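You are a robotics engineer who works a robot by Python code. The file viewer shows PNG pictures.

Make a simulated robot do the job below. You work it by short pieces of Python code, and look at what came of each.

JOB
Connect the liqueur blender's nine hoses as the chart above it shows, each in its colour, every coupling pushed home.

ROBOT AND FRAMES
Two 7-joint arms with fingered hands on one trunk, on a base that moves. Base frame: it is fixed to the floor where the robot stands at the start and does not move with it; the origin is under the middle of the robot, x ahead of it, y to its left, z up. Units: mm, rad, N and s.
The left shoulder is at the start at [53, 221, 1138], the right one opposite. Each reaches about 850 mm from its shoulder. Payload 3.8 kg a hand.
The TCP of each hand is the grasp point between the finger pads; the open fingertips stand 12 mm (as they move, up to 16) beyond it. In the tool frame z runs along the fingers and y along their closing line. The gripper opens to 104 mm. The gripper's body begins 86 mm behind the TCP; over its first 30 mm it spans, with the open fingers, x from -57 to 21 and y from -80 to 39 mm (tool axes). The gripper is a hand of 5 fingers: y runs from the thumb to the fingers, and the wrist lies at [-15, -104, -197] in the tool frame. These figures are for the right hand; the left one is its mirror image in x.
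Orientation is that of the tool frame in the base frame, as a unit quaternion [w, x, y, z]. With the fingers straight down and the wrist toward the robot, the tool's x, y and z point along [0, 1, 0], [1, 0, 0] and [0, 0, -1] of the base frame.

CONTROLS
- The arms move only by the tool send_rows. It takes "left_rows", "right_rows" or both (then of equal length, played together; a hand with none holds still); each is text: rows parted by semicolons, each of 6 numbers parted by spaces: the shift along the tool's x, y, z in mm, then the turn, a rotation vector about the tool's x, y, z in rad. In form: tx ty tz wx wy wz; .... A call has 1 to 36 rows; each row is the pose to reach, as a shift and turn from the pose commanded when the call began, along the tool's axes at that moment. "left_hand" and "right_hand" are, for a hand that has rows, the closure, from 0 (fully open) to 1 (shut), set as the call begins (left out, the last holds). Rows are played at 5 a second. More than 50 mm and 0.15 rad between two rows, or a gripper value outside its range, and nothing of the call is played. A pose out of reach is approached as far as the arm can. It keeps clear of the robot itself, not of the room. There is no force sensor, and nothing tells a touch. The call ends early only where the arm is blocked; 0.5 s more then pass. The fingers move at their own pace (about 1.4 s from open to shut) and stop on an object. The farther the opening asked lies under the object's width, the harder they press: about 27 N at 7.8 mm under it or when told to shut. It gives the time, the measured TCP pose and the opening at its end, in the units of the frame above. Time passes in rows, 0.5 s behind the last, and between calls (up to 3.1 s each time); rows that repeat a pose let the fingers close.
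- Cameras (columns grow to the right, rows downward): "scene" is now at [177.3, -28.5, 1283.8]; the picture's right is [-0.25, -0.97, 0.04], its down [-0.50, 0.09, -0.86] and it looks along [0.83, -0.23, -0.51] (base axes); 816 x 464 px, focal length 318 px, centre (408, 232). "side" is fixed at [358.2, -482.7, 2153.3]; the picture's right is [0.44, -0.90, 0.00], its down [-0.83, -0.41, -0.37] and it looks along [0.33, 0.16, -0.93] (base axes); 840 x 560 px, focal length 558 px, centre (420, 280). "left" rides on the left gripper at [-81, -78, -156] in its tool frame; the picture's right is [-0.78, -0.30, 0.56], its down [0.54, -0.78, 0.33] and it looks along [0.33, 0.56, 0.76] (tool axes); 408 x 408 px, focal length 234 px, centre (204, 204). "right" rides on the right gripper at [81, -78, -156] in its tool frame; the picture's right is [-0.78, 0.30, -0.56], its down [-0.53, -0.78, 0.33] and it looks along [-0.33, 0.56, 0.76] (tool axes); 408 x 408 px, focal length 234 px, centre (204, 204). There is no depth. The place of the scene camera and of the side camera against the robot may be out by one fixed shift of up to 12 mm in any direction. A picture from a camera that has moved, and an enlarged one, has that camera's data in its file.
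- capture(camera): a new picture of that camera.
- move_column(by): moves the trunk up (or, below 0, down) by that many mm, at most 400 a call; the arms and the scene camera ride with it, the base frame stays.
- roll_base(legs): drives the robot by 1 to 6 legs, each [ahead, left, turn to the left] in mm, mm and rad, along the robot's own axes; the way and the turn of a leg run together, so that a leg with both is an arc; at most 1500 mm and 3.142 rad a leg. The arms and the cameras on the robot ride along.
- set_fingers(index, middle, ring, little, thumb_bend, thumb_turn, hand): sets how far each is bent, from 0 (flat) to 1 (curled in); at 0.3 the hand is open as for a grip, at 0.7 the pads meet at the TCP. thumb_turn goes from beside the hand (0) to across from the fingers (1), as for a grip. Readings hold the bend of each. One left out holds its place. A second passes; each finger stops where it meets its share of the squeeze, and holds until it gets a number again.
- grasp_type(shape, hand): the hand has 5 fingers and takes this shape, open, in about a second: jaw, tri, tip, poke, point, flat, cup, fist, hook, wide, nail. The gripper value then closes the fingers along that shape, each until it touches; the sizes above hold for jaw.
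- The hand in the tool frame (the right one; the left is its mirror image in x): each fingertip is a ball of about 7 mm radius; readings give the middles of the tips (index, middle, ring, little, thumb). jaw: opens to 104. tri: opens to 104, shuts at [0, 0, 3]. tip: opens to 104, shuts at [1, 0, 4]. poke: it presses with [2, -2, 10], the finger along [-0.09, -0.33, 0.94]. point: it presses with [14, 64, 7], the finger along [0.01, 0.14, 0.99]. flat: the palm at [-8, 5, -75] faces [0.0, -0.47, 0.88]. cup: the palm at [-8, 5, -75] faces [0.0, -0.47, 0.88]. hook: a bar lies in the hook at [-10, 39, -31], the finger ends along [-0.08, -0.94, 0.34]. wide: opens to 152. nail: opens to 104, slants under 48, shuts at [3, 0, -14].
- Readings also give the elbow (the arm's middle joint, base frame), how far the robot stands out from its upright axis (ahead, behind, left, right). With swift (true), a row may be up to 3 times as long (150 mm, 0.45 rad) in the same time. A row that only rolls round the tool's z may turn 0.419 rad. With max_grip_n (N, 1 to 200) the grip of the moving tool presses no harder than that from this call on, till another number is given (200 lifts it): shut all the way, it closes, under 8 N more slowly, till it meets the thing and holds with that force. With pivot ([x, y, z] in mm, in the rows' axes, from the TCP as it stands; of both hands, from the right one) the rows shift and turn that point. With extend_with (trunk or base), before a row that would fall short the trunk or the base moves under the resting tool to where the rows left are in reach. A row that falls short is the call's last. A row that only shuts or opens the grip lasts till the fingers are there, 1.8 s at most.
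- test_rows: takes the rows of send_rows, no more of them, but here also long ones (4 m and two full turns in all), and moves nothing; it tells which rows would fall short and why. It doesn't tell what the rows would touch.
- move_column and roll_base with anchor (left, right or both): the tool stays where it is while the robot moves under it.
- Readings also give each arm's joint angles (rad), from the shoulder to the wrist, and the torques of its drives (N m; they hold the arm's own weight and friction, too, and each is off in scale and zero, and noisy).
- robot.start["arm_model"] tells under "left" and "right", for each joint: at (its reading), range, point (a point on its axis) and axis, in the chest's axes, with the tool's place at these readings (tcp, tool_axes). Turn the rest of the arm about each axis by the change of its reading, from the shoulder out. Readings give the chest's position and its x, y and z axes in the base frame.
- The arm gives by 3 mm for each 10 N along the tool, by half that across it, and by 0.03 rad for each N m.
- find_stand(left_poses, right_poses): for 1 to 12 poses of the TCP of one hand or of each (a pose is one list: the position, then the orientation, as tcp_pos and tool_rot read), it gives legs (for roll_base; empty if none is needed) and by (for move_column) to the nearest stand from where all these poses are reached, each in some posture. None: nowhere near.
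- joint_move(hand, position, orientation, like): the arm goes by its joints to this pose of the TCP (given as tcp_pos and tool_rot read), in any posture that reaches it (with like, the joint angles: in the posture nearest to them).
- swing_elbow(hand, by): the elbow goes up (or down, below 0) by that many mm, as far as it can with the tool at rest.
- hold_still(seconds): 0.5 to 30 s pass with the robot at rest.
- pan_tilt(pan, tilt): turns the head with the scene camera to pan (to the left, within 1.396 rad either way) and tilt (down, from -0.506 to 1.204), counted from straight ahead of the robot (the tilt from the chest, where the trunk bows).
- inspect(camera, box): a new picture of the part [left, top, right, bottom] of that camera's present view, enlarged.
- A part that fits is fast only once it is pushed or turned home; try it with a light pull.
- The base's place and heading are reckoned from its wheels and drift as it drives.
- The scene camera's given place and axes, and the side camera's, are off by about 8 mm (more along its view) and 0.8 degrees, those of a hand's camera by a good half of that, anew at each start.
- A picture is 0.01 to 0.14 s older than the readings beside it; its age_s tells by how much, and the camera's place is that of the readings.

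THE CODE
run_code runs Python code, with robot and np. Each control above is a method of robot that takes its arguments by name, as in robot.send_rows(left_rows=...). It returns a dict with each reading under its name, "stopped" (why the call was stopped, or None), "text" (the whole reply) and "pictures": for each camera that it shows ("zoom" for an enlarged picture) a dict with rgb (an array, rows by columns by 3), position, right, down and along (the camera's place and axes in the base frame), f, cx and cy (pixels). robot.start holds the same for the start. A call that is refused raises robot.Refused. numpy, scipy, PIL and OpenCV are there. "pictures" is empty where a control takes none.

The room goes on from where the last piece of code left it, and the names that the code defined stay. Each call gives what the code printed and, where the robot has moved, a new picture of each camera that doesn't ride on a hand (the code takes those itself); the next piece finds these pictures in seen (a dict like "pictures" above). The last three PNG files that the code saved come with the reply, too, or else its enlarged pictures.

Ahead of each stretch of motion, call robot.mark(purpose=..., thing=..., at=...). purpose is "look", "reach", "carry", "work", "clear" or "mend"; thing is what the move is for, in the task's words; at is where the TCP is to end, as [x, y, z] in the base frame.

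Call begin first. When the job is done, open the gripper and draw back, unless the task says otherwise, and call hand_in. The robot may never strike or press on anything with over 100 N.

Request:
begin()

```text
The code runs in /workdir/runs/start0.
clock: 0.0
left_tcp_pos: [555.2, 28.6, 1384.4]
left_tool_rot: [0.0, 0.706, 0.708, 0.0]
left_width: 103.6
left_shape: jaw
left_bend: [0.3, 0.3, 0.3, 0.3, 0.3, 0.97]
left_fingertips: [[-5.6, 58.3, 3.5], [10.6, 58.5, 4.3], [27.8, 59.8, 0.0], [43.0, 56.7, -19.3], [0.6, -58.4, 1.9]]
left_joint angles: [2.452, -0.223, -0.56, 0.243, 0.602, -1.854, 0.361]
left_joint torques: [9.99, 3.01, 1.9, 2.44, -0.42, 1.1, -0.16]
left_elbow: [245.0, 139.0, 1345.8]
right_tcp_pos: [354.9, -288.2, 1315.1]
right_tool_rot: [0.0, 0.707, 0.707, 0.0]
right_width: 103.1
right_shape: jaw
right_bend: [0.3, 0.3, 0.3, 0.3, 0.3, 0.97]
right_fingertips: [[5.5, 58.8, 2.9], [-11.4, 58.4, 3.8], [-28.1, 59.4, -0.8], [-42.7, 57.1, -19.3], [0.4, -59.2, 1.7]]
right_joint angles: [2.56, 1.143, -1.271, 1.808, -1.367, 2.011, -2.421]
right_joint torques: [6.86, -5.73, 4.74, -2.12, -0.57, -0.51, -0.07]
right_elbow: [145.3, -475.1, 1251.4]
trunk travel left (down, up): [-216.0, 240.0]
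robot x, y, heading: [-1.2, 3.9, 0.002]
stands out: [631.0, 316.0, 290.0, 547.0]
chest position: [14.6, 0.2, 1143.2]
chest axes: [[0.9885, 0.0, -0.1515], [0.0, 1.0, 0.0001], [0.1515, -0.0001, 0.9885]]
head pan, tilt: [-0.253, 0.386]
at 0 s; pictures: scene, side
```

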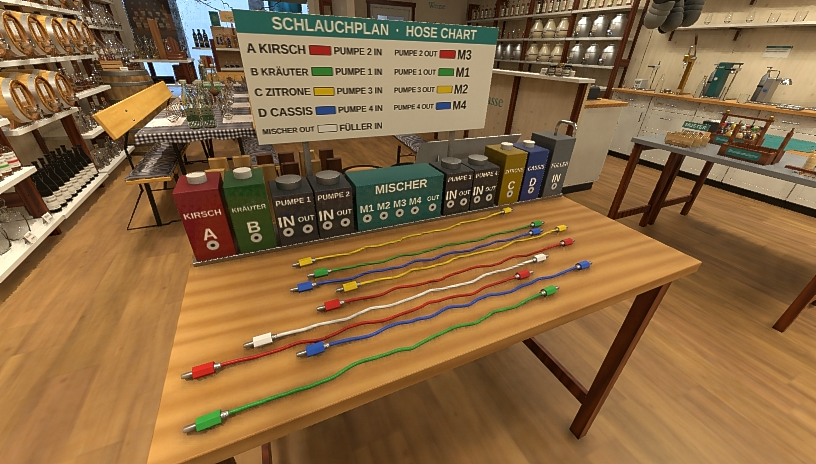

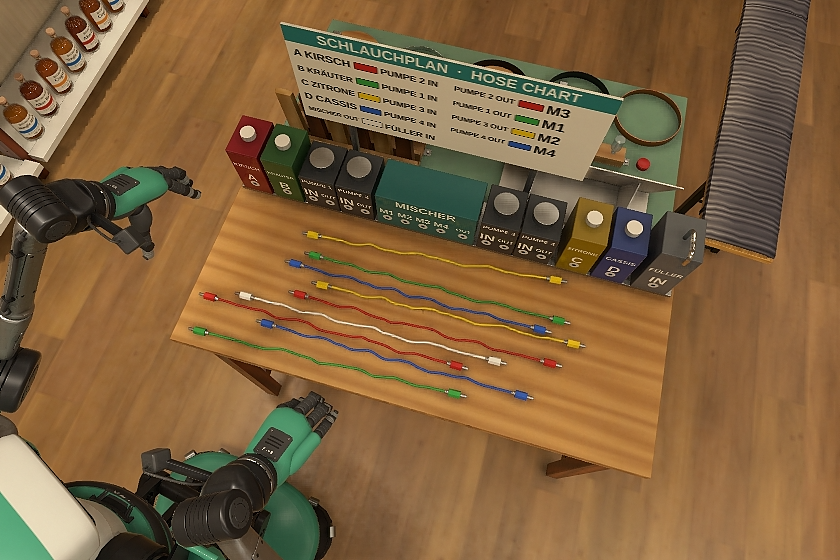

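```python
import numpy as np, json
from PIL import Image
print(robot.start.keys())
for k,v in robot.start.items():
    if k not in ('pictures','text'): print(k, v)
for k,p in robot.start['pictures'].items():
    print(k, {a:b for a,b in p.items() if a!='rgb'})
a=robot.inspect(camera='scene', box=[220,0,520,160])
b=robot.inspect(camera='scene', box=[165,140,385,280])
c=robot.inspect(camera='scene', box=[370,115,590,255])
print(a['text'])
```

```text
dict_keys(['stopped', 'text', 'clock', 'left_tcp_pos', 'left_tool_rot', 'left_width', 'left_shape', 'left_bend', 'left_fingertips', 'left_joint angles', 'left_joint torques', 'left_elbow', 'right_tcp_pos', 'right_tool_rot', 'right_width', 'right_shape', 'right_bend', 'right_fingertips', 'right_joint angles', 'right_joint torques', 'right_elbow', 'trunk travel left (down, up)', 'robot x, y, heading', 'stands out', 'chest position', 'chest axes', 'head pan, tilt', 'pictures', 'arm_model'])
stopped None
clock 0.0
left_tcp_pos [555.2, 28.6, 1384.4]
left_tool_rot [0.0, 0.706, 0.708, 0.0]
left_width 103.6
left_shape jaw
left_bend [0.3, 0.3, 0.3, 0.3, 0.3, 0.97]
left_fingertips [[-5.6, 58.3, 3.5], [10.6, 58.5, 4.3], [27.8, 59.8, 0.0], [43.0, 56.7, -19.3], [0.6, -58.4, 1.9]]
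left_joint angles [2.452, -0.223, -0.56, 0.243, 0.602, -1.854, 0.361]
left_joint torques [9.99, 3.01, 1.9, 2.44, -0.42, 1.1, -0.16]
left_elbow [245.0, 139.0, 1345.8]
right_tcp_pos [354.9, -288.2, 1315.1]
right_tool_rot [0.0, 0.707, 0.707, 0.0]
right_width 103.1
right_shape jaw
right_bend [0.3, 0.3, 0.3, 0.3, 0.3, 0.97]
right_fingertips [[5.5, 58.8, 2.9], [-11.4, 58.4, 3.8], [-28.1, 59.4, -0.8], [-42.7, 57.1, -19.3], [0.4, -59.2, 1.7]]
right_joint angles [2.56, 1.143, -1.271, 1.808, -1.367, 2.011, -2.421]
right_joint torques [6.86, -5.73, 4.74, -2.12, -0.57, -0.51, -0.07]
right_elbow [145.3, -475.1, 1251.4]
trunk travel left (down, up) [-216.0, 240.0]
robot x, y, heading [-1.2, 3.9, 0.002]
stands out [631.0, 316.0, 290.0, 547.0]
chest position [14.6, 0.2, 1143.2]
chest axes [[0.9885, 0.0, -0.1515], [0.0, 1.0, 0.0001], [0.1515, -0.0001, 0.9885]]
head pan, tilt [-0.253, 0.386]
arm_model {'left': {'at': [2.45271, -0.22358, -0.5606, 0.24243, 0.60266, -1.85424, 0.36198], 'range': [[-1.15192, 2.96706], [-0.40143, 2.56563], [-2.56563, 2.56563], [0.03491, 2.51327], [-2.86234, 2.86234], [-2.00713, 2.00713], [-3.00197, 3.00197]], 'point': [[39.7, 152.2, 0.2], [39.7, 221.2, 0.2], [94.0, 201.8, 66.2], [199.1, 141.2, 233.3], [269.2, 118.8, 313.8], [364.3, 43.1, 500.8], [403.7, 43.2, 462.4]], 'axis': [[0.0, -1.0, 0.0001], [-0.7722, 0.0001, 0.6354], [-0.6196, 0.2217, -0.753], [0.2912, -0.8259, -0.4828], [-0.4266, 0.3396, -0.8383], [-0.2455, -0.9355, -0.2541], [-0.7165, -0.0014, 0.6975]], 'slides': [False, False, False, False, False, False, False], 'tcp': [497.6, 28.4, 321.7], 'tool_axes': [[-0.0016, 1.0, 0.0004], [0.9883, 0.0015, 0.1525], [0.1525, 0.0007, -0.9883]]}, 'right': {'at': [2.56092, 1.14389, -1.27077, 1.80729, -1.36607, 2.00992, -2.42025], 'range': [[-1.15192, 2.96706], [-0.40143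, 2.56563], [-2.56563, 2.56563], [0.03491, 2.51327], [-2.86234, 2.86234], [-2.00713, 2.00713], [-3.00197, 3.00197]], 'point': [[39.7, -152.0, 0.2], [39.7, -221.0, 0.2], [59.6, -300.7, 30.6], [112.8, -475.1, 127.7], [138.8, -435.8, 226.0], [176.7, -302.4, 400.7], [216.1, -302.4, 362.3]], 'axis': [[0.0, -1.0, 0.0001], [0.8362, -0.0001, -0.5484], [0.227, -0.9102, 0.3463], [-0.9464, -0.1223, 0.2989], [0.1701, 0.5978, 0.7833], [-0.4612, 0.7508, -0.4728], [0.7159, 0.0, -0.6983]], 'slides': [False, False, False, False, False, False, False], 'tcp': [309.8, -287.4, 221.6], 'tool_axes': [[-0.0001, 1.0, -0.0001], [0.9885, 0.0001, 0.1515], [0.1515, -0.0001, -0.9885]]}}
scene {'position': array([ 177.3,  -28.5, 1283.8]), 'right': array([-0.2473, -0.9682,  0.0378]), 'down': array([-0.501 ,  0.0944, -0.8603]), 'along': array([ 0.8294, -0.2317, -0.5084]), 'f': 318.2, 'cx': 408.0, 'cy': 232.0, 'age_s': 0.126}
right {'position': array([ 278.2, -205.7, 1469.9]), 'right': array([ 0.2962, -0.7764,  0.5562]), 'down': array([-0.7767, -0.5348, -0.3328]), 'along': array([ 0.5559, -0.3334, -0.7614]), 'f': 234.1, 'cx': 204.0, 'cy': 204.0, 'age_s': 0.109}
left {'position': array([ 478.4,  -55.3, 1542.3]), 'right': array([-0.2945, -0.7769, -0.5565]), 'down': array([-0.7774,  0.5335, -0.3333]), 'along': array([ 0.5558,  0.3344, -0.7611]), 'f': 234.1, 'cx': 204.0, 'cy': 204.0, 'age_s': 0.104}
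side {'position': array([ 358.2, -482.7, 2153.3]), 'right': array([ 0.441 , -0.8975,  0.    ]), 'down': array([-0.834 , -0.4098, -0.3695]), 'along': array([ 0.3316,  0.1629, -0.9292]), 'f': 557.9, 'cx': 420.0, 'cy': 280.0, 'age_s': 0.105}
2.72 times; it has an f, cx and cy of its own
at 0 s; pictures: 002_zoom.png, 003_zoom.png, 004_zoom.png
```

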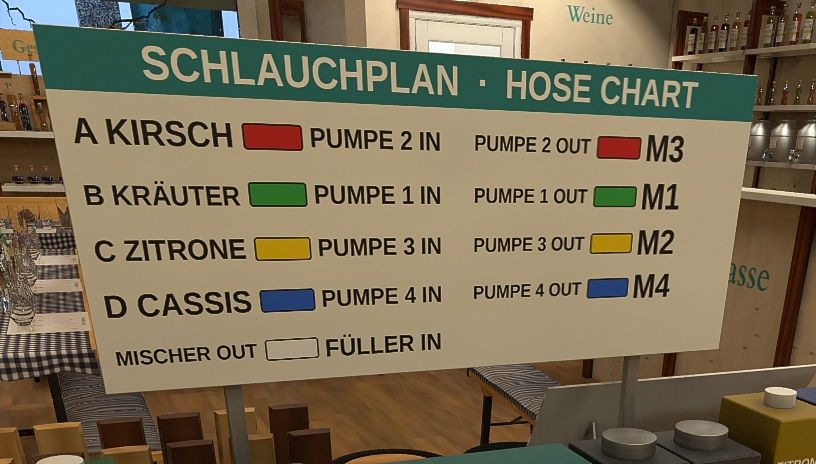

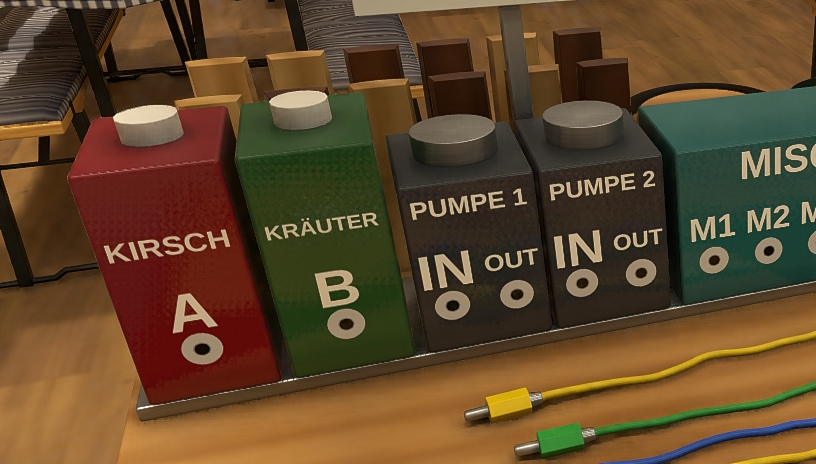

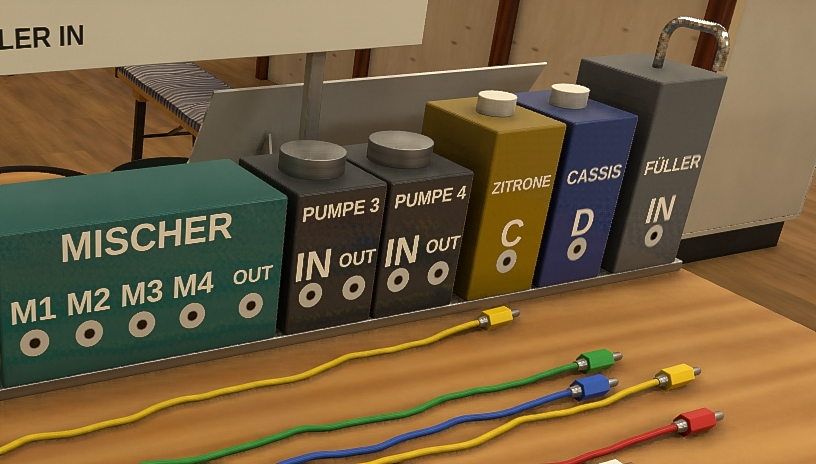

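```python
Z={}
Z['scL']=b['pictures']['zoom']; Z['scR']=c['pictures']['zoom']
Z['siL']=robot.inspect(camera='side', box=[215,110,455,270])['pictures']['zoom']
Z['siR']=robot.inspect(camera='side', box=[455,170,695,330])['pictures']['zoom']
Z['siH']=robot.inspect(camera='side', box=[170,220,380,360])['pictures']['zoom']
for k,p in Z.items(): print(k,p['rgb'].shape,p['f'],p['cx'],p['cy'])
```

```text
scL (464, 816, 3) 1054.8 848.8 304.9
scR (464, 816, 3) 1054.8 169.4 387.8
siL (560, 840, 3) 1952.6 717.5 595.0
siR (560, 840, 3) 1952.6 -122.5 385.0
siH (560, 840, 3) 2231.6 1000.0 240.0
at 0 s; pictures: 005_zoom.png, 006_zoom.png, 007_zoom.png
```

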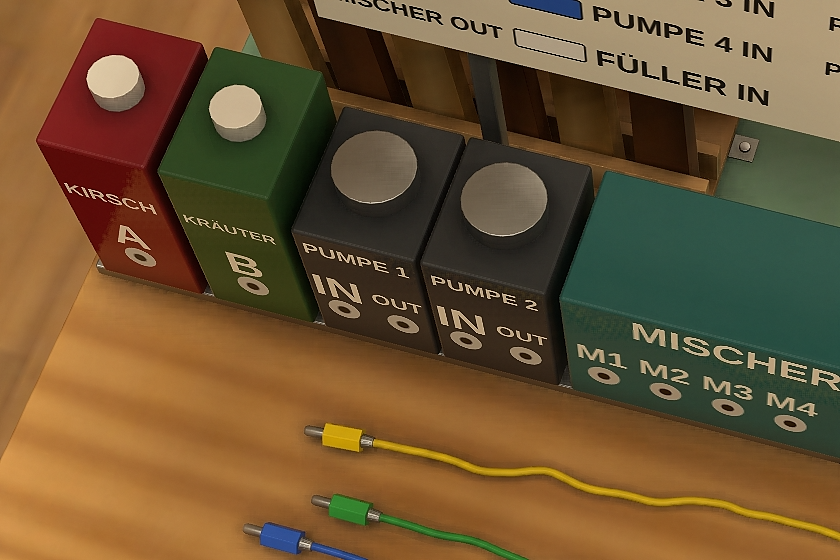

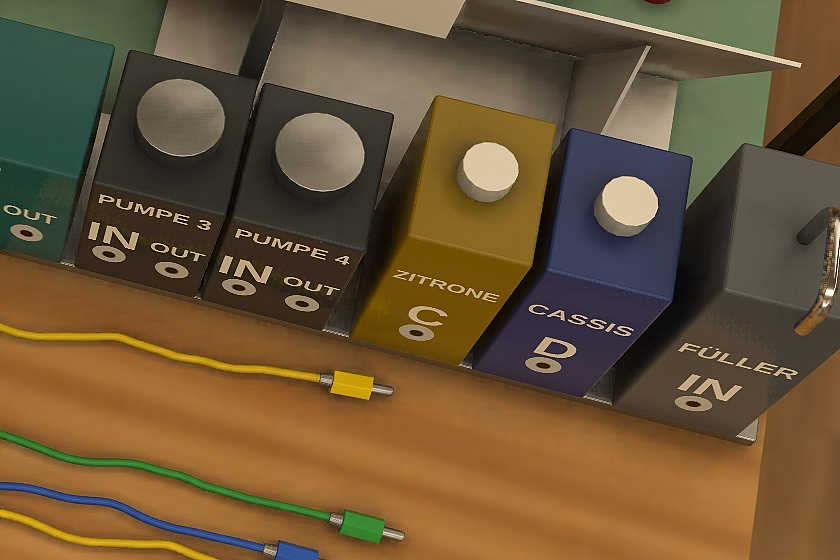

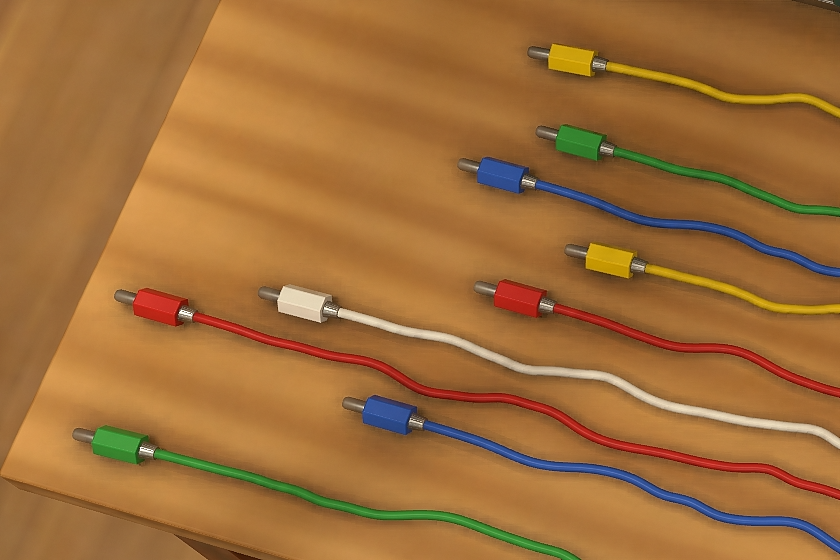

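```python
Z['siH2']=robot.inspect(camera='side', box=[420,265,630,405])['pictures']['zoom']
Z['scH']=robot.inspect(camera='scene', box=[160,245,400,445])['pictures']['zoom']
Z['scH2']=robot.inspect(camera='scene', box=[460,190,640,310])['pictures']['zoom']
def ray(p,u,v):
    d=p['along']+p['right']*(u-p['cx'])/p['f']+p['down']*(v-p['cy'])/p['f']
    return np.array(p['position'],float), d/np.linalg.norm(d)
def tri(*obs):
    A=np.zeros((3,3));B=np.zeros(3);rs=[]
    for p,u,v in obs:
        o,d=ray(p,u,v);M=np.eye(3)-np.outer(d,d);A+=M;B+=M@o;rs.append((o,M))
    x=np.linalg.solve(A,B)
    return x,[float(np.linalg.norm(M@(x-o))) for o,M in rs]
def proj(p,x):
    d=np.array(x,float)-p['position'];z=d@p['along']
    return np.array([p['cx']+p['f']*(d@p['right'])/z,p['cy']+p['f']*(d@p['down'])/z])
def onz(p,u,v,z):
    o,d=ray(p,u,v);return o+d*(z-o[2])/d[2]
np.set_printoptions(precision=1,suppress=True,linewidth=160)
ports={'A':(('scL',202,349),('siL',141,257)),'B':(('scL',346,324),('siL',253,286)),
'1I':(('scL',452,305),('siL',344,309)),'1O':(('scL',517,294),('siL',403,324)),
'2I':(('scL',582,283),('siL',465,341)),'2O':(('scL',641,273),('siL',525,356)),
'M1':(('scL',714,260),('siL',604,376)),'M2':(('scL',768,250),('siL',665,392)),
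'M3':(('scR',141,324),('siL',727,408)),'M4':(('scR',192,315),('siL',790,424)),
'MO':(('scR',251,305),('siR',26,233)),'3I':(('scR',310,295),('siR',108,254)),'3O':(('scR',354,287),('siR',171,270)),
'4I':(('scR',398,280),('siR',239,287)),'4O':(('scR',438,273),('siR',302,303)),
'C':(('scR',507,261),('siR',416,332)),'D':(('scR',577,249),('siR',543,365)),'F':(('scR',654,236),('siR',694,404))}
P0={}
for k,o in ports.items():
    x,e=tri(*[(Z[n],u,v) for n,u,v in o]);P0[k]=x;print(k,x,np.round(e,1))
```

```text
A [865.5 241.2 880.8] [8.4 8.4]
B [879.7 152.1 882.2] [8.4 8.4]
1I [891.7  81.2 883.2] [8.1 8.1]
1O [899.5  35.5 883.5] [8.2 8.2]
2I [906.7 -12.4 884. ] [8. 8.]
2O [915.  -57.7 883.8] [8. 8.]
M1 [ 925.7 -116.7  883.8] [7.5 7.5]
M2 [ 933.2 -162.4  884.6] [7.1 7.1]
M3 [ 941.4 -208.4  884.5] [7. 7.]
M4 [ 949.6 -254.8  884.7] [6.9 6.9]
MO [ 959.5 -310.6  884.8] [7.1 7.1]
3I [ 970.5 -369.8  884.2] [6.8 6.8]
3O [ 978.3 -415.3  884.8] [6.8 6.8]
4I [ 988.1 -463.7  883.5] [6.6 6.6]
4O [ 996.1 -508.5  883.5] [6.6 6.6]
C [1010.2 -589.   883.9] [6.7 6.7]
D [1026.4 -677.3  883.2] [6.2 6.2]
F [1045.3 -781.2  882.4] [5.9 5.9]
at 0 s; pictures: 008_zoom.png, 009_zoom.png, 010_zoom.png
```

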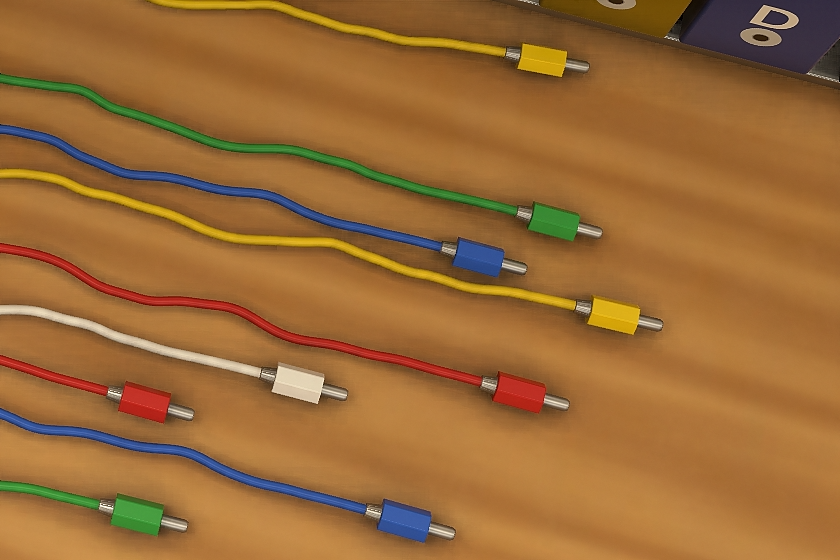

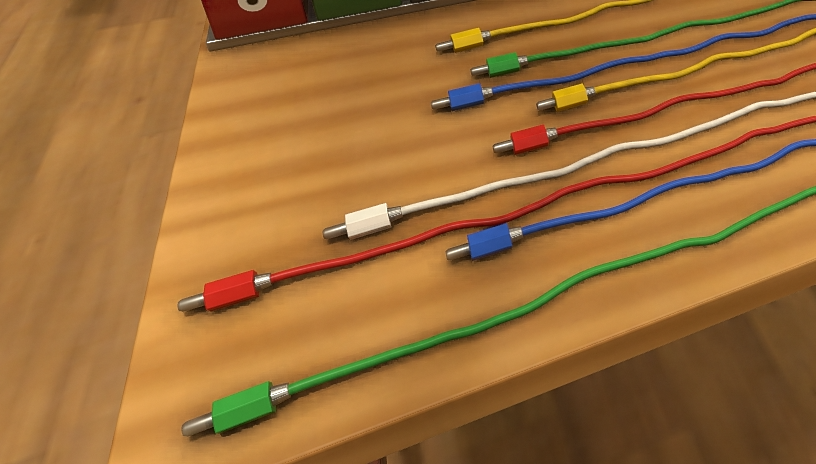

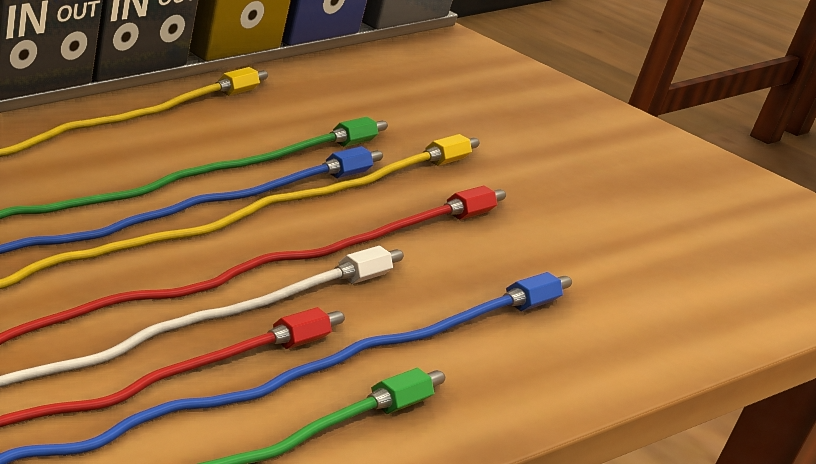

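```python
Z['L0']=robot.capture(camera='left')['pictures']['left']
Z['R0']=robot.capture(camera='right')['pictures']['right']
im=np.hstack([Z['L0']['rgb'],Z['R0']['rgb']])
Image.fromarray(im).resize((1632,816),Image.LANCZOS).save('h.png')
# tips and ferrule ends
ends={
'y1L':((('scH',436,49),('siH',528,52)),(('scH',489,35),('siH',607,66))),
'g1L':((('scH',472,73),('siH',536,131)),(('scH',526,60),('siH',614,151))),
'b1L':((('scH',432,106),('siH',458,164)),(('scH',492,90),('siH',536,184))),
'y2L':((('scH',537,106),('siH',566,249)),(('scH',594,90),('siH',646,268))),
'r1L':((('scH',493,149),('siH',475,287)),(('scH',557,131),('siH',554,307))),
'wL':((('scH',323,234),('siH',259,292)),(('scH',402,211),('siH',338,312))),
'r2L':((('scH',178,306),('siH',114,295)),(('scH',271,278),('siH',194,317))),
'b2L':((('scH',447,256),('siH',343,403)),(('scH',523,231),('siH',424,425))),
'g2L':((('scH',182,430),('siH',73,434)),(('scH',289,389),('siH',156,453))),
'y1R':((('scH2',268,74),('siH2',590,67)),(('scH2',221,87),('siH2',506,52))),
'g1R':((('scH2',387,125),('siH2',602,233)),(('scH2',334,137),('siH2',518,211))),
'b1R':((('scH2',383,155),('siH2',527,269)),(('scH2',328,167),('siH2',442,246))),
'y2R':((('scH2',479,142),('siH2',663,325)),(('scH2',428,155),('siH2',577,305))),
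'r1R':((('scH2',506,194),('siH2',569,405)),(('scH2',449,209),('siH2',482,382))),
'wR':((('scH2',402,255),('siH2',347,395)),(('scH2',340,273),('siH2',261,373))),
'r2R':((('scH2',344,317),('siH2',194,415)),(('scH2',275,337),('siH2',108,391))),
'b2R':((('scH2',571,281),('siH2',455,534)),(('scH2',510,299),('siH2',367,510))),
'g2R':((('scH2',444,376),('siH2',187,526)),(('scH2',374,402),('siH2',100,505))),
}
for k,(t,f) in ends.items():
    x,e=tri(*[(Z[n],u,v) for n,u,v in t]);y,e2=tri(*[(Z[n],u,v) for n,u,v in f])
    print(k,x,y,np.round(e,1),round(np.linalg.norm(x-y),1),np.degrees(np.arctan2((x-y)[1],(x-y)[0])).round(1))
```

```text
y1L [805.9  73.8 842.3] [819.6  23.  842.4] [8.2 8.2] 52.6 105.1
g1L [758.1  39.1 844.7] [768.1 -11.6 844.3] [8.5 8.5] 51.7 101.1
b1L [716.3  71.9 845.6] [725.5  20.2 847.4] [8.2 8.2] 52.6 100.1
y2L [695.4 -18.5 847.2] [705.8 -70.  848.3] [7.1 7.1] 52.5 101.4
r1L [648.4  19.2 848.2] [657.5 -32.7 850. ] [6.9 6.9] 52.7 100.0
wL [587.3 137.4 847.9] [596.8  85.4 848.9] [7.5 7.5] 52.9 100.4
r2L [546.9 217.2 847. ] [555.8 164.1 848.2] [7.9 7.9] 53.8 99.5
b2L [547.4  50.8 850.9] [556.4  -1.1 852.6] [7.3 7.3] 52.8 99.9
g2L [460.4 187.3 849.7] [471.7 135.2 850.7] [7.2 7.2] 53.4 102.3
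y1R [ 979.9 -594.3  843.4] [ 966.2 -543.3  843. ] [7.2 7.2] 52.7 -74.9
g1R [ 880.1 -638.6  844.7] [ 871.3 -587.2  844.1] [6.6 6.6] 52.1 -80.3
b1R [ 838.  -605.6  845.8] [ 828.7 -553.8  846.7] [6.7 6.7] 52.7 -79.8
y2R [ 841.5 -691.3  845.7] [ 831.1 -640.1  845.4] [6.4 6.4] 52.2 -78.5
r1R [ 770.3 -657.5  847.3] [ 761.5 -605.8  846.3] [6.2 6.2] 52.4 -80.4
wR [ 718.  -537.   847.7] [ 708.1 -485.7  847.6] [5.9 5.9] 52.2 -79.0
r2R [ 666.6 -460.6  849. ] [ 657.2 -409.1  849.8] [6.1 6.1] 52.4 -79.6
b2R [ 669.9 -624.4  848.9] [ 660.8 -573.   848.9] [5.5 5.5] 52.2 -80.0
g2R [ 605.2 -483.2  851. ] [ 594.6 -432.5  850.3] [5.5 5.5] 51.8 -78.2
at 0 s; pictures: h.png
```

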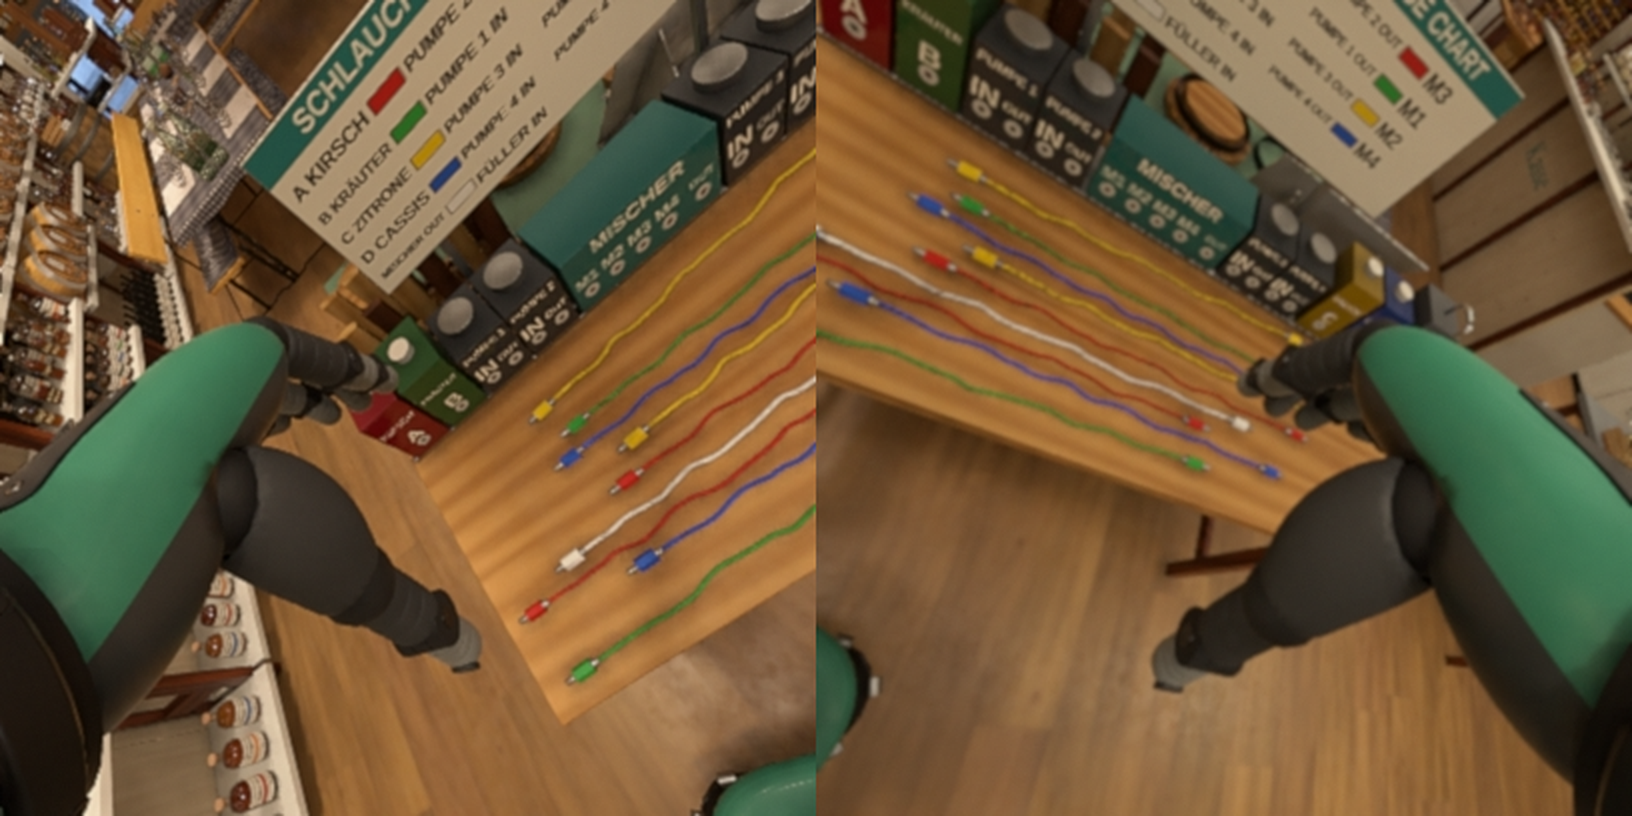

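```python
Z['z1']=robot.inspect(camera='scene', box=[265,195,365,272])['pictures']['zoom']
Z['z2']=robot.inspect(camera='side', box=[120,370,360,560])['pictures']['zoom']
Z['z3']=robot.inspect(camera='side', box=[10,140,220,280])['pictures']['zoom']
```

```text
at 0 s; pictures: 013_zoom.png, 014_zoom.png, 015_zoom.png
```

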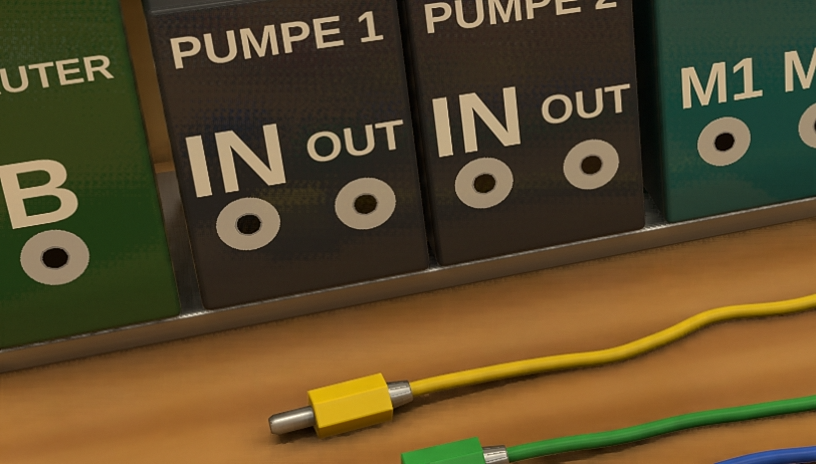

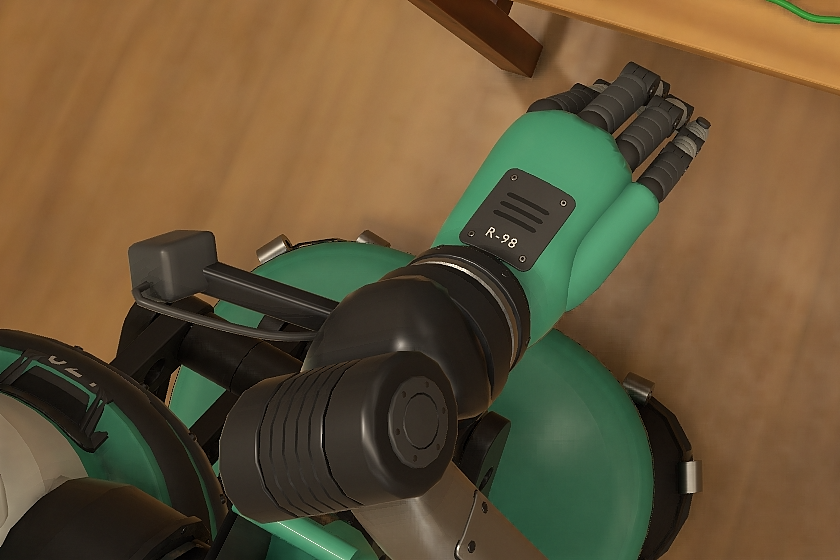

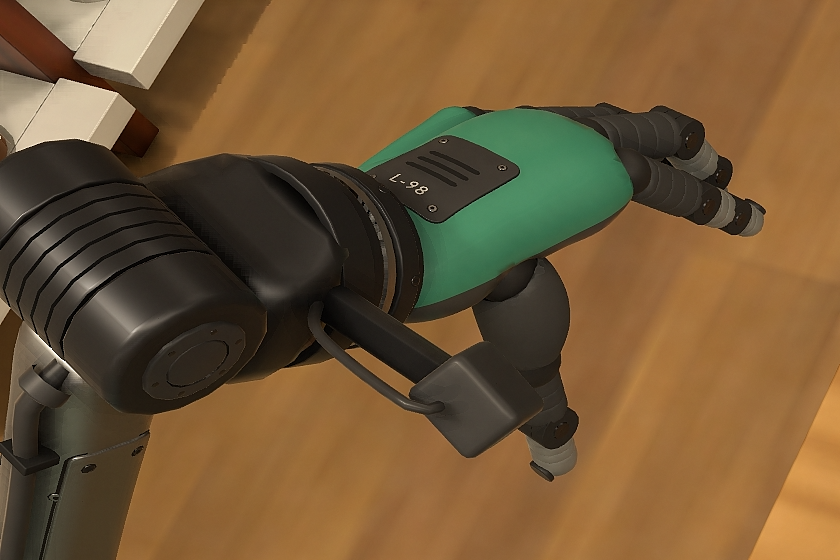

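```python
S0=robot.start['pictures']['scene']; D0=robot.start['pictures']['side']
nrm=np.array([np.cos(np.radians(10)),np.sin(np.radians(10)),0]); tan=np.array([nrm[1],-nrm[0],0]); up=np.array([0,0,1.])
def sd(x): 
    r=np.array(x)-P0['A']; return np.array([r@tan,-r@nrm,x[2]])
for k in P0: print(k,sd(P0[k]))
print('table FL',sd(onz(D0,170,339,840)),'FR',sd(onz(D0,651,476,840)), sd(tri((D0,651,476),(S0,701,262))[0]))
print('tankA top front-left',sd(tri((Z['scL'],68,180),(Z['siL'],37,141))[0]))
print('tankA cap',sd(tri((Z['scL'],147,114),(Z['siL'],114,76))[0]))
print('pump1 top FL',sd(tri((Z['scL'],400,188),(Z['siL'],292,232))[0]))
print('pump1 cap',sd(tri((Z['scL'],452,128),(Z['siL'],374,166))[0]))
print('mixer top FL',sd(tri((Z['scL'],676,152),(Z['siL'],560,297))[0]))
print('C top FL',sd(tri((Z['scR'],500,133),(Z['siR'],405,238))[0]))
print('F top FL',sd(tri((Z['scR'],655,85),(Z['siR'],719,270))[0]))
print('chart BL',sd(tri((S0,258,144),(D0,299,112))[0]),'BR',sd(tri((S0,486,127),(D0,583,180))[0]),'TL',sd(tri((S0,232,10),(D0,280,23))[0]))
print('leg feet',sd(onz(D0,277,396,0)),sd(onz(D0,548,476,0)),sd(onz(S0,579,438,0)))
print('plinth',sd(tri((Z['scL'],139,420),(Z['siL'],98,272))[0]))
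from scipy.spatial.transform import Rotation as Rot
AM=robot.start['arm_model']
def fk(side,q):
    m=AM[side];R=np.eye(3);t=np.zeros(3);pts=[];axs=[]
    for i in range(7):
        a=np.array(m['axis'][i]);p=np.array(m['point'][i])
        pts.append(R@p+t);axs.append(R@a)
        Ri=Rot.from_rotvec(a/np.linalg.norm(a)*(q[i]-m['at'][i])).as_matrix()
        t=R@(p-Ri@p)+t;R=R@Ri
    return R@np.array(m['tcp'])+t,R@np.array(m['tool_axes']).T,np.array(pts),np.array(axs)
for s_ in('left','right'):
    p,R,pts,axs=fk(s_,[0,0,0,0.035,0,0,0]);print(s_,p);print(pts);print(np.round(axs,2));print(np.round(R,2))
```

```text
A [  0.    0.  880.8]
B [ 90.3   1.4 882.2]
1I [162.2   1.9 883.2]
1O [208.5   2.2 883.5]
2I [257.    3.5 884. ]
2O [303.    3.1 883.8]
M1 [363.    2.8 883.8]
M2 [409.3   3.3 884.6]
M3 [456.    3.3 884.5]
M4 [503.1   3.3 884.7]
MO [559.8   3.2 884.8]
3I [620.    2.7 884.2]
3O [666.2   2.9 884.8]
4I [715.5   1.7 883.5]
4O [761.    1.5 883.5]
C [842.7   1.6 883.9]
D [932.6   1.  883.2]
F [1038.2    0.4  882.4]
table FL [-61.3 441.2 840. ] FR [1103.2  431.1  840. ] [1105.4  435.8  837.7]
tankA top front-left [ -40.6   -3.7 1009.7]
tankA cap [   0.5  -57.1 1028.3]
pump1 top FL [142.3   1.5 979.6]
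pump1 cap [185.1 -55.3 996.6]
mixer top FL [336.5  -0.1 979.1]
C top FL [ 802.     2.1 1013.8]
F top FL [ 992.5  -13.7 1039.6]
chart BL [ 127.6 -111.5 1073.2] BR [ 795.3 -114.6 1071.3] TL [ 134.8 -123.1 1333.2]
leg feet [ -7.  415.7   0. ] [1048.6  411.4    0. ] [1061.4  421.7    0. ]
plinth [-50.   -1.6 833.4]
left [  23.9  206.1 -842.2]
[[  39.7  152.2    0.2]
 [  39.7  221.2    0.2]
 [  39.7  221.2  -87.5]
 [  69.3  221.2 -291.8]
 [  43.5  221.1 -397.8]
 [  51.4  221.1 -620.7]
 [  53.3  221.1 -675.7]]
[[ 0. -1.  0.]
 [ 1.  0.  0.]
 [-0.  0.  1.]
 [ 0. -1.  0.]
 [-0.  0.  1.]
 [ 0. -1.  0.]
 [-0.  0.  1.]]
[[-0.   0.8 -0.6]
 [ 1.  -0.  -0. ]
 [-0.  -0.6 -0.8]]
right [  23.8 -206.1 -842.1]
[[  39.7 -152.     0.2]
 [  39.7 -221.     0.2]
 [  39.7 -220.9  -87.4]
 [  69.4 -221.  -291.8]
 [  43.5 -221.  -397.7]
 [  51.3 -221.1 -620.6]
 [  53.2 -221.1 -675.6]]
[[ 0. -1.  0.]
 [-1. -0. -0.]
 [ 0. -0. -1.]
 [-0. -1.  0.]
 [ 0. -0. -1.]
 [-0. -1.  0.]
 [ 0. -0. -1.]]
[[ 0.   0.8 -0.6]
 [ 1.  -0.  -0. ]
 [-0.  -0.6 -0.8]]
at 0 s; pictures: none, as the robot has not moved
```

```python
from scipy.optimize import least_squares
def fastfk(side,q):
    m=_M[side];R=np.eye(3);t=np.zeros(3);pts=np.zeros((7,3));axs=np.zeros((7,3))
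    for i in range(7):
        a=m['a'][i];p=m['p'][i];pts[i]=R@p+t;axs[i]=R@a
        th=q[i]-m['at'][i];K=m['K'][i]
        Ri=np.eye(3)+np.sin(th)*K+(1-np.cos(th))*m['K2'][i]
        t=R@(p-Ri@p)+t;R=R@Ri
    return R@m['tcp']+t,R@m['T'],pts,axs
_M={}
for s_ in('left','right'):
    m=AM[s_];a=np.array(m['axis']);a/=np.linalg.norm(a,axis=1)[:,None]
    K=[np.array([[0,-v[2],v[1]],[v[2],0,-v[0]],[-v[1],v[0],0]]) for v in a]
    _M[s_]=dict(a=a,p=np.array(m['point']),at=np.array(m['at']),K=K,K2=[k@k for k in K],tcp=np.array(m['tcp']),T=Rot.from_matrix(np.array(m['tool_axes']).T).as_matrix(),lo=np.array(m['range'])[:,0],hi=np.array(m['range'])[:,1])
def ik(side,p,R,q0,it=60,center=0.0):
    m=_M[side];q=np.array(q0,float);mid=(m['lo']+m['hi'])/2;hw=(m['hi']-m['lo'])/2
    for k in range(it):
        x,Rc,pts,axs=fastfk(side,q)
        e=np.r_[(p-x)/300,Rot.from_matrix(R@Rc.T).as_rotvec()]
        if np.linalg.norm(e)<1e-3 and (center==0 or k>it-8): break
        J=np.vstack([np.cross(axs,x-pts).T/300,axs.T])
        Jp=J.T@np.linalg.inv(J@J.T+2e-3*np.eye(6))
        dq=Jp@e
        if center and k<it-10:
            g=-((q-mid)/hw)**5/hw
            dq+=center*(np.eye(7)-Jp@J)@g
        n=np.abs(dq).max()
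        if n>0.4:dq*=0.4/n
        q=np.clip(q+dq,m['lo']+0.02,m['hi']-0.02)
    return q,np.linalg.norm(e)
def grip_R(side,axis,opt,th,roll=0):
    # axis: horizontal pin direction. opt 'A': index side toward pin, 'B': little-finger side toward pin
    a=np.array(axis,float);a/=np.linalg.norm(a)
    z=np.sin(th)*a-np.cos(th)*up; f=np.cos(th)*a+np.sin(th)*up
    sg=(1 if side=='right' else -1)*(1 if opt=='A' else -1)
    x=sg*f;y=np.cross(z,x)
    return Rot.from_rotvec(a*roll).as_matrix()@np.column_stack([x,y,z])
# planning frame: x toward blender (=-d), y left (=-s)
def chest(sb,db,z=1143.2,pitch=0.152,xo=15.8): return np.array([-db+xo,-sb,z]),Rot.from_rotvec([0,pitch,0]).as_matrix()
rng=np.random.default_rng(0)
def best(side,p,R,C,n=6):
    c,Rc=C;pl=Rc.T@(p-c);Rl=Rc.T@R;m=_M[side];out=[]
    for i in range(n):
        q0=rng.uniform(m['lo'],m['hi'])*0.6
        q0[:4]=[rng.uniform(0,1.5),rng.uniform(0.2,1.5),rng.uniform(-1,1),1.2]
        q,e=ik(side,pl,Rl,q0,center=0.3)
        if e<5e-3: out.append((np.minimum(q-m['lo'],m['hi']-q).min(),q))
    return max(out,key=lambda t:t[0]) if out else (None,None)
for db in (650,720):
  for opt,th in (('A',0.45),('B',0.8)):
    print('db',db,opt,'right hand insert at lateral offset')
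    for ds in (-300,-150,0,150,300,450,600):
        mg,q=best('right',np.array([-18,-ds,883.]),grip_R('right',[1,0,0],opt,th),chest(0,db))
        print('  ',ds,None if q is None else (round(mg,2),np.round(q,1)))
```

```text
db 650 A right hand insert at lateral offset
   -300 None
   -150 None
   0 (np.float64(0.08), array([ 1.4, -0.1, -1.2,  0.9,  0.3, -1.9,  2.5]))
   150 (np.float64(0.17), array([ 0.8, -0.2, -0.3,  1.4,  2.3,  1.8, -1.4]))
   300 (np.float64(0.3), array([ 0.7,  0. , -0.1,  1.5, -0.6, -1.7,  1.6]))
   450 (np.float64(0.5), array([ 0.8,  0.1,  0.2,  1.5, -0.5, -1.5,  1.3]))
   600 (np.float64(0.71), array([ 0.9,  0.9, -0.4,  1.1,  0.3, -1.3,  1.6]))
db 650 B right hand insert at lateral offset
   -300 None
   -150 (np.float64(0.56), array([ 1.4,  0.2, -1.5,  1.3,  0.8, -0.6, -0.4]))
   0 (np.float64(0.9), array([ 1.5,  0.6, -1.5,  1.6,  1. , -0.5, -0.6]))
   150 (np.float64(0.84), array([ 0.8,  0.7, -0.6,  1.7,  1.2, -0.9, -1.4]))
   300 (np.float64(1.01), array([ 0.9,  1.1, -0.7,  1.5, -1.3,  0.8,  1.3]))
   450 (np.float64(0.93), array([ 1. ,  1.1, -0.7,  1. , -1. ,  1.1,  0.9]))
   600 None
db 720 A right hand insert at lateral offset
   -300 None
   -150 None
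   0 None
   150 (np.float64(0.29), array([ 1.1, -0.1, -0.5,  0.9, -0.4, -1.7,  2. ]))
   300 (np.float64(0.4), array([ 1. ,  0. , -0.1,  1.1, -0.6, -1.6,  1.7]))
   450 (np.float64(0.57), array([ 1. ,  0.4, -0.2,  1. , -0.2, -1.4,  1.7]))
   600 (np.float64(0.4), array([ 1.6,  0.7, -1.6,  0.4, -2.1,  0.9, -1.4]))
db 720 B right hand insert at lateral offset
   -300 None
   -150 (np.float64(0.38), array([ 1.5, -0. , -1.5,  0.8, -1.9,  0.5,  2.2]))
   0 (np.float64(0.84), array([ 1.5,  0.4, -1.6,  1.2,  1.4, -0.4, -1. ]))
   150 (np.float64(1.13), array([ 1.3,  0.7, -1.2,  1.3, -1.5,  0.6,  1.6]))
   300 (np.float64(1.08), array([ 1.1,  0.8, -0.9,  1.1, -1.3,  0.9,  1.2]))
   450 (np.float64(0.16), array([ 1.4,  0.6, -0.2,  0.2,  1.4, -1.3, -2.6]))
   600 None
at 0 s; pictures: none, as the robot has not moved
```

```python
import time
TH=0.8
def chain(side,seq,C,q0):
    c,Rc=C;q=np.array(q0,float);out=[]
    for p,R in seq:
        q,e=ik(side,Rc.T@(p-c),Rc.T@R,q,center=0.2);el=c+Rc@fastfk(side,q)[2][3]
        out.append((q.copy(),e,el))
    return out
C=chest(500,700,z=1203,pitch=0.12)
for q0 in ([0.9,1.1,-0.7,1.5,-1.3,0.8,1.3],[0.8,0.7,-0.6,1.7,1.2,-0.9,-1.4]):
    print('branch',q0)
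    seq=[]
    for (s1,d1,s2) in ((820,40,666),(845,138,363),(890,190,843),(845,250,456),(720,280,700),(630,317,500)):
        for a in np.linspace(0,1,4):
            ang=-np.pi/2*(1-a)
            seq.append((np.array([-(d1*(1-a)+18*a),-(s1*(1-a)+s2*a),847+36*a]),grip_R('right',[np.cos(ang),np.sin(ang),0],'B',TH)))
    o=chain('right',seq,C,q0)
    for i,(q,e,el) in enumerate(o):
        if i%4 in(0,3,2): print(i%4,seq[i][0],np.round(q,1),round(e,3),el)
t=time.time();robot.inspect(camera='side', box=[100,400,340,560]);print(time.time()-t)
```

```text
branch [0.9, 1.1, -0.7, 1.5, -1.3, 0.8, 1.3]
0 [ -40. -820.  847.] [ 0.8  0.5 -0.8  1.4 -2.8  1.3  3. ] 0.662 [-461.  -842.9 1004.7]
2 [ -25.3 -717.3  871. ] [ 0.6  0.6 -0.6  1.5 -2.6  0.8  2.3] 0.0 [-495.5 -864.3  990.3]
3 [ -18. -666.  883.] [ 0.9  0.7 -0.8  1.3 -1.7  0.7  1.5] 0.0 [-458.1 -883.7 1040.8]
0 [-138. -845.  847.] [ 0.4  0.6 -0.5  1.9 -2.8  1.4  3. ] 0.754 [-556.3 -877.9  966.7]
2 [ -58.  -523.7  871. ] [ 1.   0.4 -1.1  1.5 -2.8  0.9  3. ] 0.133 [-428.3 -807.3 1020. ]
3 [ -18. -363.  883.] [ 1.2  0.  -1.3  0.9 -2.2  0.5  2.2] 0.0 [-377.3 -699.8 1079.4]
0 [-190. -890.  847.] [ 0.1  0.6 -0.2  2.1 -2.8  1.4  3. ] 0.722 [-618.5 -888.4  958.8]
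2 [ -75.3 -858.7  871. ] [ 0.4  0.9 -0.4  1.6 -2.2  0.6  2.1] 0.0 [-564.6 -944.4 1025.7]
3 [ -18. -843.  883.] [ 0.9  0.8 -0.6  1.  -1.4  1.   1. ] 0.0 [-475.7 -913.1 1054.7]
0 [-250. -845.  847.] [-0.1  0.6 -0.2  2.3 -2.8  1.5  3. ] 0.903 [-671.3 -881.4  954. ]
2 [ -95.3 -585.7  871. ] [ 0.7  0.5 -0.9  1.8 -2.8  0.9  2.9] 0.162 [-484.6 -850.8  989.5]
3 [ -18. -456.  883.] [ 1.1  0.3 -1.2  1.2 -2.1  0.6  2.1] 0.0 [-395.2 -777.9 1054.8]
0 [-280. -720.  847.] [ 0.1  0.7 -0.7  2.4 -2.8  1.7  3. ] 1.232 [-625.8 -888.   957.8]
2 [-105.3 -706.7  871. ] [ 0.3  0.5 -0.3  1.9 -2.7  0.9  2.3] 0.0 [-570.1 -847.2  944.1]
3 [ -18. -700.  883.] [ 0.8  0.6 -0.6  1.3 -1.7  0.8  1.4] 0.0 [-469.5 -879.9 1024.7]
0 [-317. -630.  847.] [ 0.4  0.6 -1.2  2.4 -2.8  1.9  3. ] 1.415 [-553.9 -860.2  956.5]
2 [-117.7 -543.3  871. ] [ 0.8  0.5 -1.1  1.8 -2.8  1.   3. ] 0.229 [-466.7 -842.6  999.3]
3 [ -18. -500.  883.] [ 1.2  0.4 -1.2  1.3 -2.   0.5  2. ] 0.0 [-400.2 -814.5 1065.7]
branch [0.8, 0.7, -0.6, 1.7, 1.2, -0.9, -1.4]
0 [ -40. -820.  847.] [ 0.7  0.2 -0.4  1.2 -0.4 -1.2  0.1] 0.0 [-460.7 -779.   977.3]
2 [ -25.3 -717.3  871. ] [ 0.7  0.6 -0.6  1.5  0.6 -0.7 -0.8] 0.0 [-491.9 -874.7 1000.5]
3 [ -18. -666.  883.] [ 0.9  0.7 -0.8  1.3  1.4 -0.7 -1.7] 0.0 [-458.6 -882.4 1038.9]
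0 [-138. -845.  847.] [ 0.4  0.4 -0.4  1.7 -0.4 -1.4  0.1] 0.0 [-547.1 -827.3  942.9]
2 [ -58.  -523.7  871. ] [ 0.8  0.3 -0.9  1.5  0.1 -0.9 -0.4] 0.0 [-457.7 -776.8  979.2]
3 [ -18. -363.  883.] [ 1.2  0.  -1.2  0.9  0.9 -0.5 -1. ] 0.0 [-384.4 -695.1 1065.4]
0 [-190. -890.  847.] [ 0.4  0.9 -0.6  1.9 -0.1 -1.4  0.5] 0.0 [-568.6 -939.9 1018.3]
2 [ -75.3 -858.7  871. ] [ 0.8  1.2 -1.   1.6  1.  -0.4 -0.7] 0.0 [-543.2 -980.7 1106.7]
3 [ -18. -843.  883.] [ 0.9  0.8 -0.7  1.   1.9 -0.9 -2.2] 0.0 [-475.3 -921.7 1067.4]
0 [-250. -845.  847.] [ 0.   0.5 -0.3  2.1 -0.5 -1.5  0.1] 0.0 [-647.3 -852.4  936. ]
2 [ -95.3 -585.7  871. ] [ 0.6  0.4 -0.7  1.8  0.1 -1.  -0.5] 0.0 [-505.  -824.1  961.8]
3 [ -18. -456.  883.] [ 1.1  0.3 -1.   1.2  1.  -0.6 -1.1] 0.0 [-403.6 -769.1 1038.1]
0 [-280. -720.  847.] [ 0.   0.2 -0.5  2.1 -0.8 -1.6  0.1] 0.0 [-652.6 -758.8  907.5]
2 [-105.3 -706.7  871. ] [ 0.4  0.7 -0.5  1.9  0.4 -0.8 -0.7] 0.0 [-556.2 -890.4  975.7]
3 [ -18. -700.  883.] [ 0.9  0.7 -0.7  1.3  1.5 -0.8 -1.8] 0.0 [-467.  -889.8 1037. ]
0 [-317. -630.  847.] [-0.1 -0.  -0.7  2.  -1.1 -1.6  0.1] 0.0 [-674.2 -691.1  907.9]
2 [-117.7 -543.3  871. ] [ 0.5  0.3 -0.7  1.8  0.  -1.  -0.4] 0.0 [-514.6 -790.5  944.7]
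3 [ -18. -500.  883.] [ 1.   0.3 -1.   1.3  1.  -0.7 -1.2] 0.0 [-417.  -795.8 1029.1]
1.538100242614746
at 0 s; pictures: 016_zoom.png
```

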